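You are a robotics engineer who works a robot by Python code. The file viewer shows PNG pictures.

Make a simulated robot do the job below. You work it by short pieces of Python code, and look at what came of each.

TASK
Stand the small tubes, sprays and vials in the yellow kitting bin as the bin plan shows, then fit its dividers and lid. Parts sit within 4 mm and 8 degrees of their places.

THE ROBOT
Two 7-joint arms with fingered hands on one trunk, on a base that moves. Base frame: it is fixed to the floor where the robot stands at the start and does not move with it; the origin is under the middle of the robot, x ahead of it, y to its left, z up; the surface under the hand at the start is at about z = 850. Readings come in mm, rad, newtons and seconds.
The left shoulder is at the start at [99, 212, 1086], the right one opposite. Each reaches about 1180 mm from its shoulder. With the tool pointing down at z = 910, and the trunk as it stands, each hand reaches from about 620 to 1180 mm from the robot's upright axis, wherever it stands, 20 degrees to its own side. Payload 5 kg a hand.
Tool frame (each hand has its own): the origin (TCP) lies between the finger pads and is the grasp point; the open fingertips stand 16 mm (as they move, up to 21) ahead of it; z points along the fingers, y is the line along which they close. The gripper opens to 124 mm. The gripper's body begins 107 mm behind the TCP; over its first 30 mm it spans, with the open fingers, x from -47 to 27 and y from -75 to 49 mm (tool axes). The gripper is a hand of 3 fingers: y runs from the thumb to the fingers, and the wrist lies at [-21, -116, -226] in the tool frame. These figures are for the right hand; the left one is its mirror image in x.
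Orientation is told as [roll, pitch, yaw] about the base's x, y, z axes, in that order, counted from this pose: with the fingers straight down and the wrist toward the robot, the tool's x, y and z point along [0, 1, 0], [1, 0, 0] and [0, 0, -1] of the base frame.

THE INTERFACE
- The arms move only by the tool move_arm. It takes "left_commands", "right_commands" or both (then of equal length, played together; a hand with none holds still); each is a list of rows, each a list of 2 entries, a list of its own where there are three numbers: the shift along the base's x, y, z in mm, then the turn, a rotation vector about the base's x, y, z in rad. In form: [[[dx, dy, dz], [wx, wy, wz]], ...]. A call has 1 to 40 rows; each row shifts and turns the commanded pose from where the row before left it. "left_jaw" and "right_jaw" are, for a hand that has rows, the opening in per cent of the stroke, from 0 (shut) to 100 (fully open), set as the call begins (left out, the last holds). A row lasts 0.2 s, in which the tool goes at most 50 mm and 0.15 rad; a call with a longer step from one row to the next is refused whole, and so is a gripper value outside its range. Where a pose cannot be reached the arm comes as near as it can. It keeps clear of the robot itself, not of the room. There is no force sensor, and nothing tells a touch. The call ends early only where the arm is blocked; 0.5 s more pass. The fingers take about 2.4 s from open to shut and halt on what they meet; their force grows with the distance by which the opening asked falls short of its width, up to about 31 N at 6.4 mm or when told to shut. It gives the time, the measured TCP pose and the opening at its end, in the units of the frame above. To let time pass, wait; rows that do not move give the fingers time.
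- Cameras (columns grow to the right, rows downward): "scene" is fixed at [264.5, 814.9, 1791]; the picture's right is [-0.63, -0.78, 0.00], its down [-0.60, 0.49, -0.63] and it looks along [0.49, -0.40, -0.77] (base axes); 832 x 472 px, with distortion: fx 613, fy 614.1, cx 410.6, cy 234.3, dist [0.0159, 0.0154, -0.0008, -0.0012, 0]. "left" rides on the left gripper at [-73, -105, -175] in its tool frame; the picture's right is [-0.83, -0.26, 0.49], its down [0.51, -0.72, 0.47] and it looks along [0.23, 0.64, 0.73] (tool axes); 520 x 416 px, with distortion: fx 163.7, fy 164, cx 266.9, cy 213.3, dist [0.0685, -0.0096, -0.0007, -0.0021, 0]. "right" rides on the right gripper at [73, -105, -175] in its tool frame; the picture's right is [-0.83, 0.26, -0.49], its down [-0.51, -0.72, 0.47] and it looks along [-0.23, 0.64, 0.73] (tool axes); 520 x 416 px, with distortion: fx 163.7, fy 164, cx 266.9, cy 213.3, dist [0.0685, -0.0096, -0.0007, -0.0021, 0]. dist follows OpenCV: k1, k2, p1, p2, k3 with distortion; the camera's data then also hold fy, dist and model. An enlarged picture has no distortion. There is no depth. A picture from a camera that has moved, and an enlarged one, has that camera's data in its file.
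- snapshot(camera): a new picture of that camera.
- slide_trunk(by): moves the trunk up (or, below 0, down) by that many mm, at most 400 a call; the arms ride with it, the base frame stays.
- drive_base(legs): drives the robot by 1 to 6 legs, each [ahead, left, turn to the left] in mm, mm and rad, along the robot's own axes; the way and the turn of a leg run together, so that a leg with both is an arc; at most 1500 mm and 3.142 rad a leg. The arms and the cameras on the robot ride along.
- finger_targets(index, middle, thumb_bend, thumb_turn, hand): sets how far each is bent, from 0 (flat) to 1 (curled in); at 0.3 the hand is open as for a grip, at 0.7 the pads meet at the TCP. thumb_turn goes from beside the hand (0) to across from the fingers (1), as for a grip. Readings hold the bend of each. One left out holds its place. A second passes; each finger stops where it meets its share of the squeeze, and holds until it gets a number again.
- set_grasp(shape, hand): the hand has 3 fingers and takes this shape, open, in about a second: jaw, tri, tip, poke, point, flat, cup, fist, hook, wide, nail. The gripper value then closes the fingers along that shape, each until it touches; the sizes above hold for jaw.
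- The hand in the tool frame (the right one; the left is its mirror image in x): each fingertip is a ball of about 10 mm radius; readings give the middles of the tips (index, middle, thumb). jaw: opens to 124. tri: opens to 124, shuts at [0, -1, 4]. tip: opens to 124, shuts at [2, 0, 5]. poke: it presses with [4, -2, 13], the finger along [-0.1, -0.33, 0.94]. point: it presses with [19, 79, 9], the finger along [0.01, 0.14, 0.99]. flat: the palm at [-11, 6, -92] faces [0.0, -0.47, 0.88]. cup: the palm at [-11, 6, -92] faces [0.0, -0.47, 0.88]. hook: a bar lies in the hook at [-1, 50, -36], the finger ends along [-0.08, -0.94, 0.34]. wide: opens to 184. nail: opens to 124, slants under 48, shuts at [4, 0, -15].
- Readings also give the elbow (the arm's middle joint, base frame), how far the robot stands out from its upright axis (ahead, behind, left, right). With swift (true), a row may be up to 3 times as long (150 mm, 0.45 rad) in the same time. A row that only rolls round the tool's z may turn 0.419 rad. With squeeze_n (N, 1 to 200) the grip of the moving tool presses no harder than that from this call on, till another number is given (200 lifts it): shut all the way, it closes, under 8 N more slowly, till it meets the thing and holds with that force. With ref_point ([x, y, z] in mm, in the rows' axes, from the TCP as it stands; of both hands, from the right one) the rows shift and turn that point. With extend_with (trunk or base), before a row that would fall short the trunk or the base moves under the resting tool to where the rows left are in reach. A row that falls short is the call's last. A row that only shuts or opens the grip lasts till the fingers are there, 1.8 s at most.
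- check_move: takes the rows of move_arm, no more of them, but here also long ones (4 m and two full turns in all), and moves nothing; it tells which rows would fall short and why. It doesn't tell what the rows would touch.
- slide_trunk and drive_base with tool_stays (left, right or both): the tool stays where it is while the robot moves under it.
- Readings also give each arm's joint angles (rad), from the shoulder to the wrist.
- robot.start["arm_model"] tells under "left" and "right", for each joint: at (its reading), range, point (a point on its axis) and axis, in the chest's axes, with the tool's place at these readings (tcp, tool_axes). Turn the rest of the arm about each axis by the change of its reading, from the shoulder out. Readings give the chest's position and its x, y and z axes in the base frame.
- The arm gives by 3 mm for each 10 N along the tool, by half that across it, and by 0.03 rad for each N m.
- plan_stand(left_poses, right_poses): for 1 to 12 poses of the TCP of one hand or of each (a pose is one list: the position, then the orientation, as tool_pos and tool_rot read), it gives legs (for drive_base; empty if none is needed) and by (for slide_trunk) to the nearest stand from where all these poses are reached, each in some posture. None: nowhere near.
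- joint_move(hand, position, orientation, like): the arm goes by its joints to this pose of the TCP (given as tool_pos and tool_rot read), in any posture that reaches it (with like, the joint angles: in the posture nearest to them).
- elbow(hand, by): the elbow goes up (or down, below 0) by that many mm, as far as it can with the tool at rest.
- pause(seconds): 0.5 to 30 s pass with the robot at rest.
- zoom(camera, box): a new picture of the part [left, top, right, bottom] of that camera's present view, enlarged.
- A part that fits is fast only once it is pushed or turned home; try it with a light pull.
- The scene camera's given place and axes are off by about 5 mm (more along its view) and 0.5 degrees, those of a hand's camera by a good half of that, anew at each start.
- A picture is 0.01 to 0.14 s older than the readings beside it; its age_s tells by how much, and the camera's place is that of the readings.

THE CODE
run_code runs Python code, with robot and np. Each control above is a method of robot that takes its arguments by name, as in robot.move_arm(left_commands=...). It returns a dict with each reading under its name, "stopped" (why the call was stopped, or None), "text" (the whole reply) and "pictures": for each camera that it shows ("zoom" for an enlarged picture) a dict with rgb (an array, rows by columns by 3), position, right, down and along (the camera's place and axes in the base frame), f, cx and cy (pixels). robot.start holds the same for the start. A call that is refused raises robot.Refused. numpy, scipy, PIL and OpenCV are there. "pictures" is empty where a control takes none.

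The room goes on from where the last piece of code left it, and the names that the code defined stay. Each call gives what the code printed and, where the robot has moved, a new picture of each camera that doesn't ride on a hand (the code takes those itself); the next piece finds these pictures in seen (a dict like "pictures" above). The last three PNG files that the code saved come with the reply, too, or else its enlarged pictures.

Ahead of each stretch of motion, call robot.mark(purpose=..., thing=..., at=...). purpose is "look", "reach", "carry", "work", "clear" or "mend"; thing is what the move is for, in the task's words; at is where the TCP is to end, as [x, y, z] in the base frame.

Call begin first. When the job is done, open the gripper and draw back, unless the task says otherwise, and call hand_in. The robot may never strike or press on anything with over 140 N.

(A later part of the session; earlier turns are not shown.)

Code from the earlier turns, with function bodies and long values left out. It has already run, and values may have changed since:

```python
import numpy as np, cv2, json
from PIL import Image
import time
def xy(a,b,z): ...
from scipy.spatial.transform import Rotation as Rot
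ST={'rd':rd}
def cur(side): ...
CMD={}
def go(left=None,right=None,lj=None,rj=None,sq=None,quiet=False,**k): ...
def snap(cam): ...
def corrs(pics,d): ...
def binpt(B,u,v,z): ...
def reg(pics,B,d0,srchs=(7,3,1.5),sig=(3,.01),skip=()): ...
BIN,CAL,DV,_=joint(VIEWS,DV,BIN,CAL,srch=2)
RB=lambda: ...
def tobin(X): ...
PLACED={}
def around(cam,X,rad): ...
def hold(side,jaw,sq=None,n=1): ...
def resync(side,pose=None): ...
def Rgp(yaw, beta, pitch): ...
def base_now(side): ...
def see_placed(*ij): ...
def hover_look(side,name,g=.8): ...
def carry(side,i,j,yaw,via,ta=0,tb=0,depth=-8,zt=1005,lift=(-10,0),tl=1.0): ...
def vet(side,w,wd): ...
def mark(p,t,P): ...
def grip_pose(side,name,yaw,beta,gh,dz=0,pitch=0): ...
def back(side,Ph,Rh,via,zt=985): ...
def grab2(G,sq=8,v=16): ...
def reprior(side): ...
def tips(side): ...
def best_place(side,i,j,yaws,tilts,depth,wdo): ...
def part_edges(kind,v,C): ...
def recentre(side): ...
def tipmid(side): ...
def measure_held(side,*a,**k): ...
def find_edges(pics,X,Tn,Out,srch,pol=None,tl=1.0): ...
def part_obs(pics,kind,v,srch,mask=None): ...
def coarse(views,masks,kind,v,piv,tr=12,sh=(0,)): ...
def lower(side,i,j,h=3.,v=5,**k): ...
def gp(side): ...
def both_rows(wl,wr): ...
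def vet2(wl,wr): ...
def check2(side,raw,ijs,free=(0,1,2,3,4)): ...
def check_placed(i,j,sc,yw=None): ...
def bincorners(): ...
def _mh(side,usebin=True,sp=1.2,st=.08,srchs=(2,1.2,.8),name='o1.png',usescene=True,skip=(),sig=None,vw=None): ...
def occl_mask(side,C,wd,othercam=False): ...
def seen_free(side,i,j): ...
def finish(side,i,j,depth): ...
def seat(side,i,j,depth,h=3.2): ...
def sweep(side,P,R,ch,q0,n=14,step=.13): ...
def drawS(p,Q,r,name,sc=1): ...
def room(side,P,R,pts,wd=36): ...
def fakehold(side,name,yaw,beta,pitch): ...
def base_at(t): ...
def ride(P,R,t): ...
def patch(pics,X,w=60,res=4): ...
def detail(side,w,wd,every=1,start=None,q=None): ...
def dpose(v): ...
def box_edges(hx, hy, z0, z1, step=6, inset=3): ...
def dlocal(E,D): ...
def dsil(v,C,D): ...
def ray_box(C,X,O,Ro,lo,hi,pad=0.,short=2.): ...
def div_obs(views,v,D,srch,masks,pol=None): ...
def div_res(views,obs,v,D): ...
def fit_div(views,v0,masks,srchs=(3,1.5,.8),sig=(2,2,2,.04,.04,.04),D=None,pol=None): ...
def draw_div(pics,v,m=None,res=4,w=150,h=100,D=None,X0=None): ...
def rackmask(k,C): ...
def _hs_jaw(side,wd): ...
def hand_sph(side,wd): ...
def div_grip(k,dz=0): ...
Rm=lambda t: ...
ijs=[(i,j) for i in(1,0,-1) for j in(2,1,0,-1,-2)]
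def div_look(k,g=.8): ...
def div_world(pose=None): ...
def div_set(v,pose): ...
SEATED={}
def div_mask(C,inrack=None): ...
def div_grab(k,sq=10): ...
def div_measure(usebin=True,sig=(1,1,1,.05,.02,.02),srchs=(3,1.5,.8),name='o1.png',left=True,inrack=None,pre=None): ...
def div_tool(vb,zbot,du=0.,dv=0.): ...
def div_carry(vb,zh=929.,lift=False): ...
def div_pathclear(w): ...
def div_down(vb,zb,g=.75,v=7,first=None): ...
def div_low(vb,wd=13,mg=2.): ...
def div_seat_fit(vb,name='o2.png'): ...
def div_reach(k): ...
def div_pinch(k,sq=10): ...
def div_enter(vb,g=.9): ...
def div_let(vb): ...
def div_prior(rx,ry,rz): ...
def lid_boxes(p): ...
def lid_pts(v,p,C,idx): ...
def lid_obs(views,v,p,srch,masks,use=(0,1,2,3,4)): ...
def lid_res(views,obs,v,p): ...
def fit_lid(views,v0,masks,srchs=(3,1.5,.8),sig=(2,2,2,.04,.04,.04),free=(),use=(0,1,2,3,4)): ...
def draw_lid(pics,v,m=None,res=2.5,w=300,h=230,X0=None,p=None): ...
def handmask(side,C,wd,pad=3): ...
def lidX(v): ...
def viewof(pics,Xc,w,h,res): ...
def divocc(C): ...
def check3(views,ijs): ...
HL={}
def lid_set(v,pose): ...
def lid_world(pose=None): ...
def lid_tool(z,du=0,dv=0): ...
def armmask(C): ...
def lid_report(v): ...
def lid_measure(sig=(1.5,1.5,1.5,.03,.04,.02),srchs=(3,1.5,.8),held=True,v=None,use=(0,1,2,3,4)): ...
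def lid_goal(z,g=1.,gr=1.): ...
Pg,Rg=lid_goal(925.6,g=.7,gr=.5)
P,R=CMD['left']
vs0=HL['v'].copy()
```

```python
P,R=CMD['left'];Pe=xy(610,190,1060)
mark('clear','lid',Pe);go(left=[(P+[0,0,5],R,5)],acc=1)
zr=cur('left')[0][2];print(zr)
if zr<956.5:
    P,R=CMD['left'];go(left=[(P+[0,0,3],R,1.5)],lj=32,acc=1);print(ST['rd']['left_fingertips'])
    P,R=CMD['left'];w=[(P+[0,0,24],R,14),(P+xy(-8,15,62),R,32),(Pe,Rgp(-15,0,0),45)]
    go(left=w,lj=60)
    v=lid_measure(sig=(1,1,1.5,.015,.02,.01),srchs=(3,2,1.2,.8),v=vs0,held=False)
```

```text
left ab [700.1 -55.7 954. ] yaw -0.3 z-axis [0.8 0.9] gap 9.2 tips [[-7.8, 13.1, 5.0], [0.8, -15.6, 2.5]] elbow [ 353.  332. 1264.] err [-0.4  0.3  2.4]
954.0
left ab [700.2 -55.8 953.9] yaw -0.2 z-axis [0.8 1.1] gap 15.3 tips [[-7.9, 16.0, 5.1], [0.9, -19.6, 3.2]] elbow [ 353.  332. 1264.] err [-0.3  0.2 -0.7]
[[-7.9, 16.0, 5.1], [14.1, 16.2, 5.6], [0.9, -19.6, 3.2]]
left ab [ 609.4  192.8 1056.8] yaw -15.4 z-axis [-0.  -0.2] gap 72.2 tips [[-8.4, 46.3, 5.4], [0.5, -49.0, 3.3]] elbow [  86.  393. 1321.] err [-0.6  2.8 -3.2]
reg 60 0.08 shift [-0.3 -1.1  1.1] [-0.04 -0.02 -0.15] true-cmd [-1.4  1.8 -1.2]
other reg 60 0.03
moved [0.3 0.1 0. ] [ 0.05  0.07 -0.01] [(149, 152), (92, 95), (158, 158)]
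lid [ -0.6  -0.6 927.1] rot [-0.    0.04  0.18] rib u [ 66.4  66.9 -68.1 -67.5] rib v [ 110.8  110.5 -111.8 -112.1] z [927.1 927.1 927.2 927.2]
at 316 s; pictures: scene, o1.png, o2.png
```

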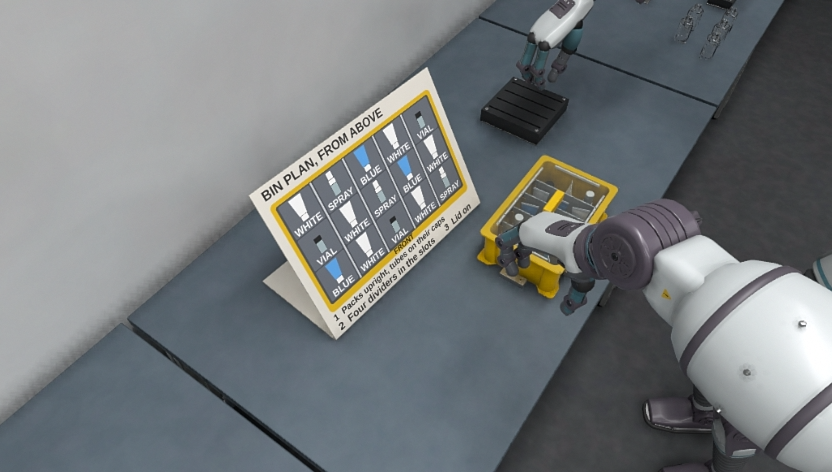

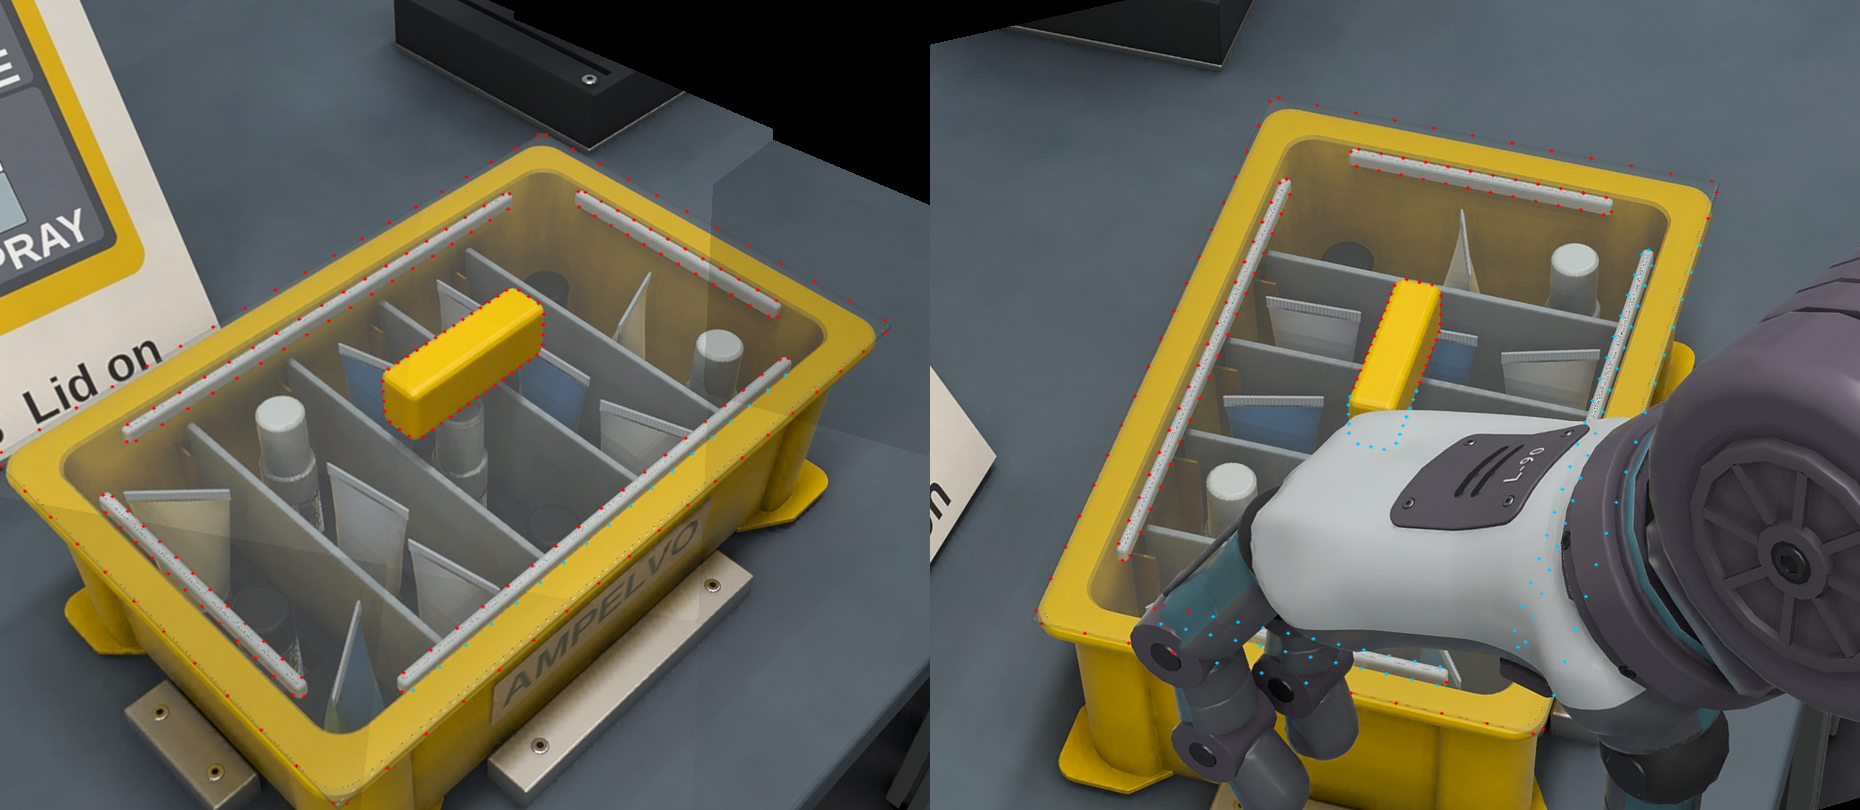

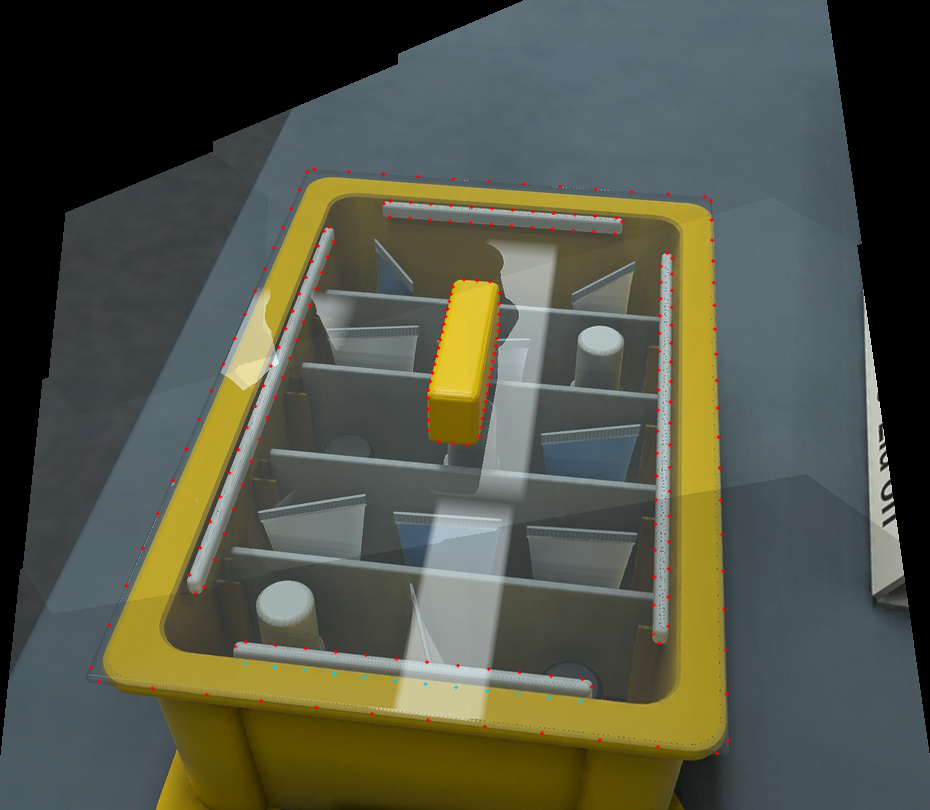

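```python
mark('clear','divider',CMD['right'][0]);hold('right',60)
time.sleep(1.)
X=bincorners();vs=[]
for s in('right','left'):
    r2=around(s,X,25);d2,o,e=reg(r2,BIN,CAL[s],srchs=(2.5,1.2,.8),sig=(1,.003),skip=list(PLACED));vs.append(corrs(r2,d2))
check3(vs,ijs)
for vb in(66,22,-22,-66):
    v0=SEATED.pop(vb);ms=[]
    for p in vs:
        m0=div_mask(p[0]['position']);ms.append(lambda X,m0=m0:m0(X)&(X[:,2]>910))
    v,q,_=fit_div(vs,v0,ms,srchs=(2,1.2,.8),sig=(1,1,2,.003,.03,.01));SEATED[vb]=v;print(vb,tobin(v[:3])[0].round(1),np.degrees(v[3:]).round(2),q)
a=np.array(robot.start['pictures']['scene']['rgb']).astype(np.uint8);b=np.array(snap('scene')['rgb']).astype(np.uint8)
Image.fromarray(np.vstack([a,b,(a//2+b//2)])).save('o1.png')
```

```text
right ab [ 852.2 -285.3 1023.4] yaw 64.9 z-axis [-0.1  0.2] gap 72.2 tips [[8.1, 47.2, 5.1], [0.2, -48.6, 3.2]] elbow [ 655. -809. 1278.] err [ 2.2 -0.3  3.4]
(1, 2) tube base [ -0.7   0.  853.7] mid [-0.4 -0.3] tilt [ 0.4 -0.6] [(14, 14), (21, 22)]
(1, 1) spray base [  0.7  -0.2 853.7] mid [ 0.6 -0.1] tilt [-0.2  0.2] [(17, 17), (27, 29)]
(1, 0) tube base [ -0.2   0.9 853.7] mid [-0.3  0.8] tilt [-0.2 -0.2] [(14, 14), (10, 11)]
(1, -1) tube base [ -0.8  -1.  853.6] mid [-0.7 -0.9] tilt [0.2 0.2] [(15, 15), (10, 10)]
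(1, -2) vial base [  0.7  -0.6 853.3] mid [ 0.7 -0.6] tilt [0. 0.] [(8, 9), (13, 13)]
(0, 2) vial base [  0.2   1.1 852.2] mid [0. 1.] tilt [-0.4 -0.2] [(4, 4), (18, 23)]
(0, 1) tube base [  0.3   1.6 854.1] mid [0.3 0.2] tilt [-0.1 -2.4] [(6, 8), (21, 21)]
(0, 0) spray base [  0.8   0.9 853.7] mid [1.2 0.4] tilt [ 0.7 -0.8] [(9, 10), (17, 20)]
(0, -1) tube base [ -0.2  -0.1 853.6] mid [-0.1 -0.4] tilt [ 0.1 -0.5] [(15, 15), (12, 13)]
(0, -2) tube base [  1.1   0.8 853.6] mid [-0.1  0.6] tilt [-2.2 -0.3] [(4, 4), (11, 12)]
(-1, 2) tube base [  1.1  -0.6 853.1] mid [ 0.9 -0.4] tilt [-0.2  0.5] [(13, 14), (16, 17)]
(-1, 1) tube base [  0.7   0.4 853.6] mid [0.8 0.5] tilt [0.2 0.1] [(14, 14), (14, 14)]
(-1, 0) vial base [ -0.1  -0.9 853.5] mid [-0. -1.] tilt [ 0.  -0.4] [(7, 9), (12, 14)]
(-1, -1) tube base [ -0.1  -0.4 854. ] mid [-0.7 -0.9] tilt [-1.  -0.8] [(14, 15), (11, 14)]
(-1, -2) spray base [  1.3   0.6 853.7] mid [1.3 0.6] tilt [-0. -0.] [(16, 16), (17, 17)]
66 [ -0.1  66.2 918.5] [ 0.   -0.05 -0.05] [(22, 25), (21, 23)]
22 [  1.5  22.3 918.5] [ 0.   -0.   -0.15] [(21, 25), (22, 23)]
-22 [  1.5 -22.2 918.5] [-0.    0.02  0.09] [(22, 25), (18, 23)]
-66 [  0.6 -66.1 918.4] [ 0.    0.01 -0.38] [(23, 25), (22, 23)]
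at 317 s; pictures: scene, o1.png
```

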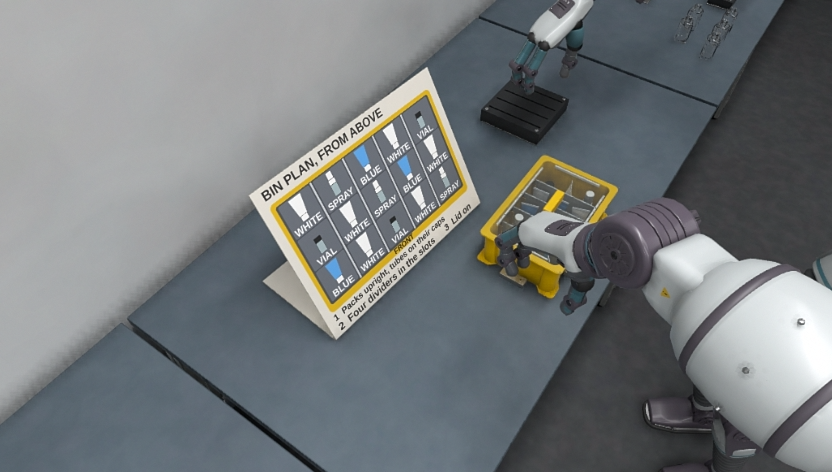

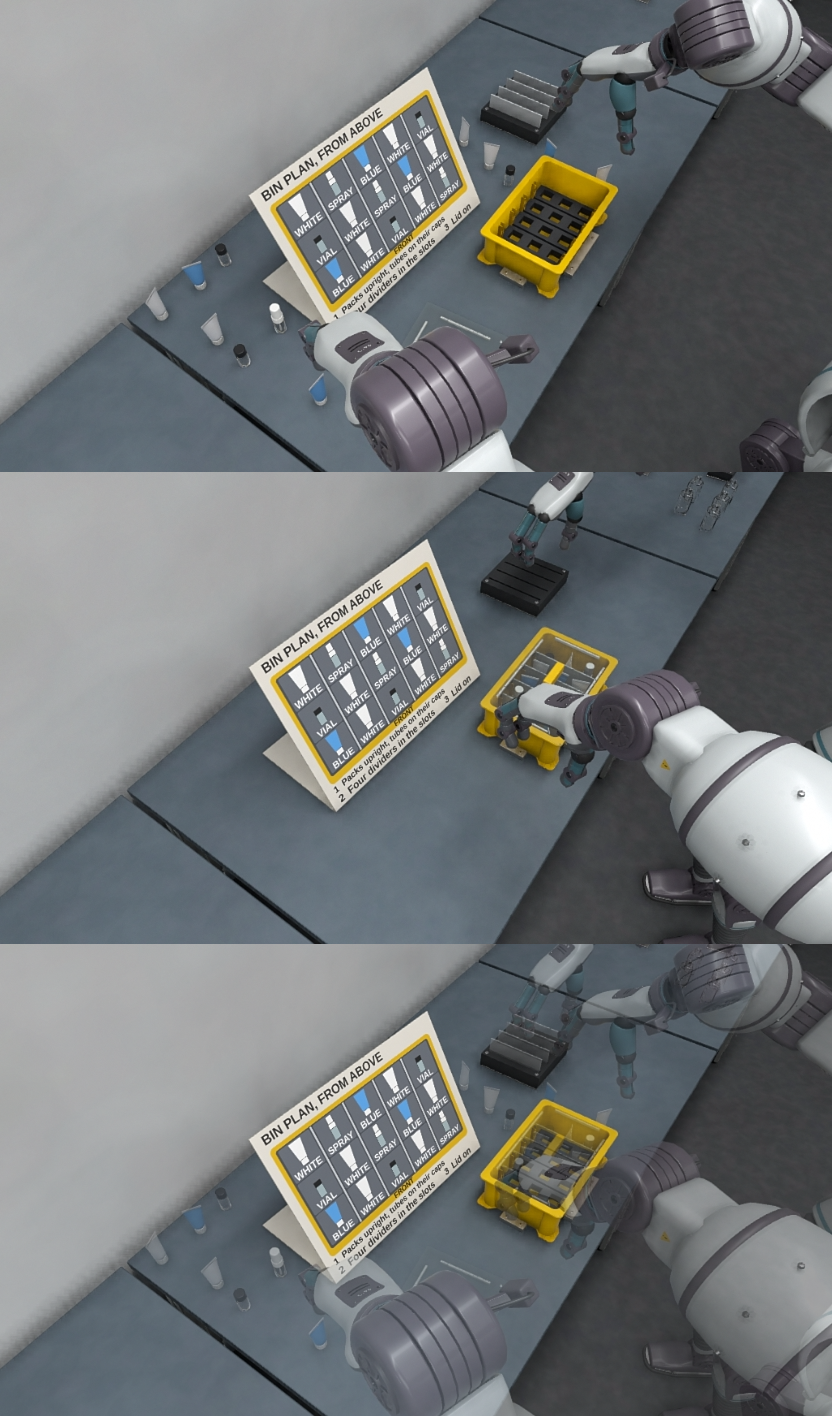

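Request:
hand_in()

```text
Handed in.
```

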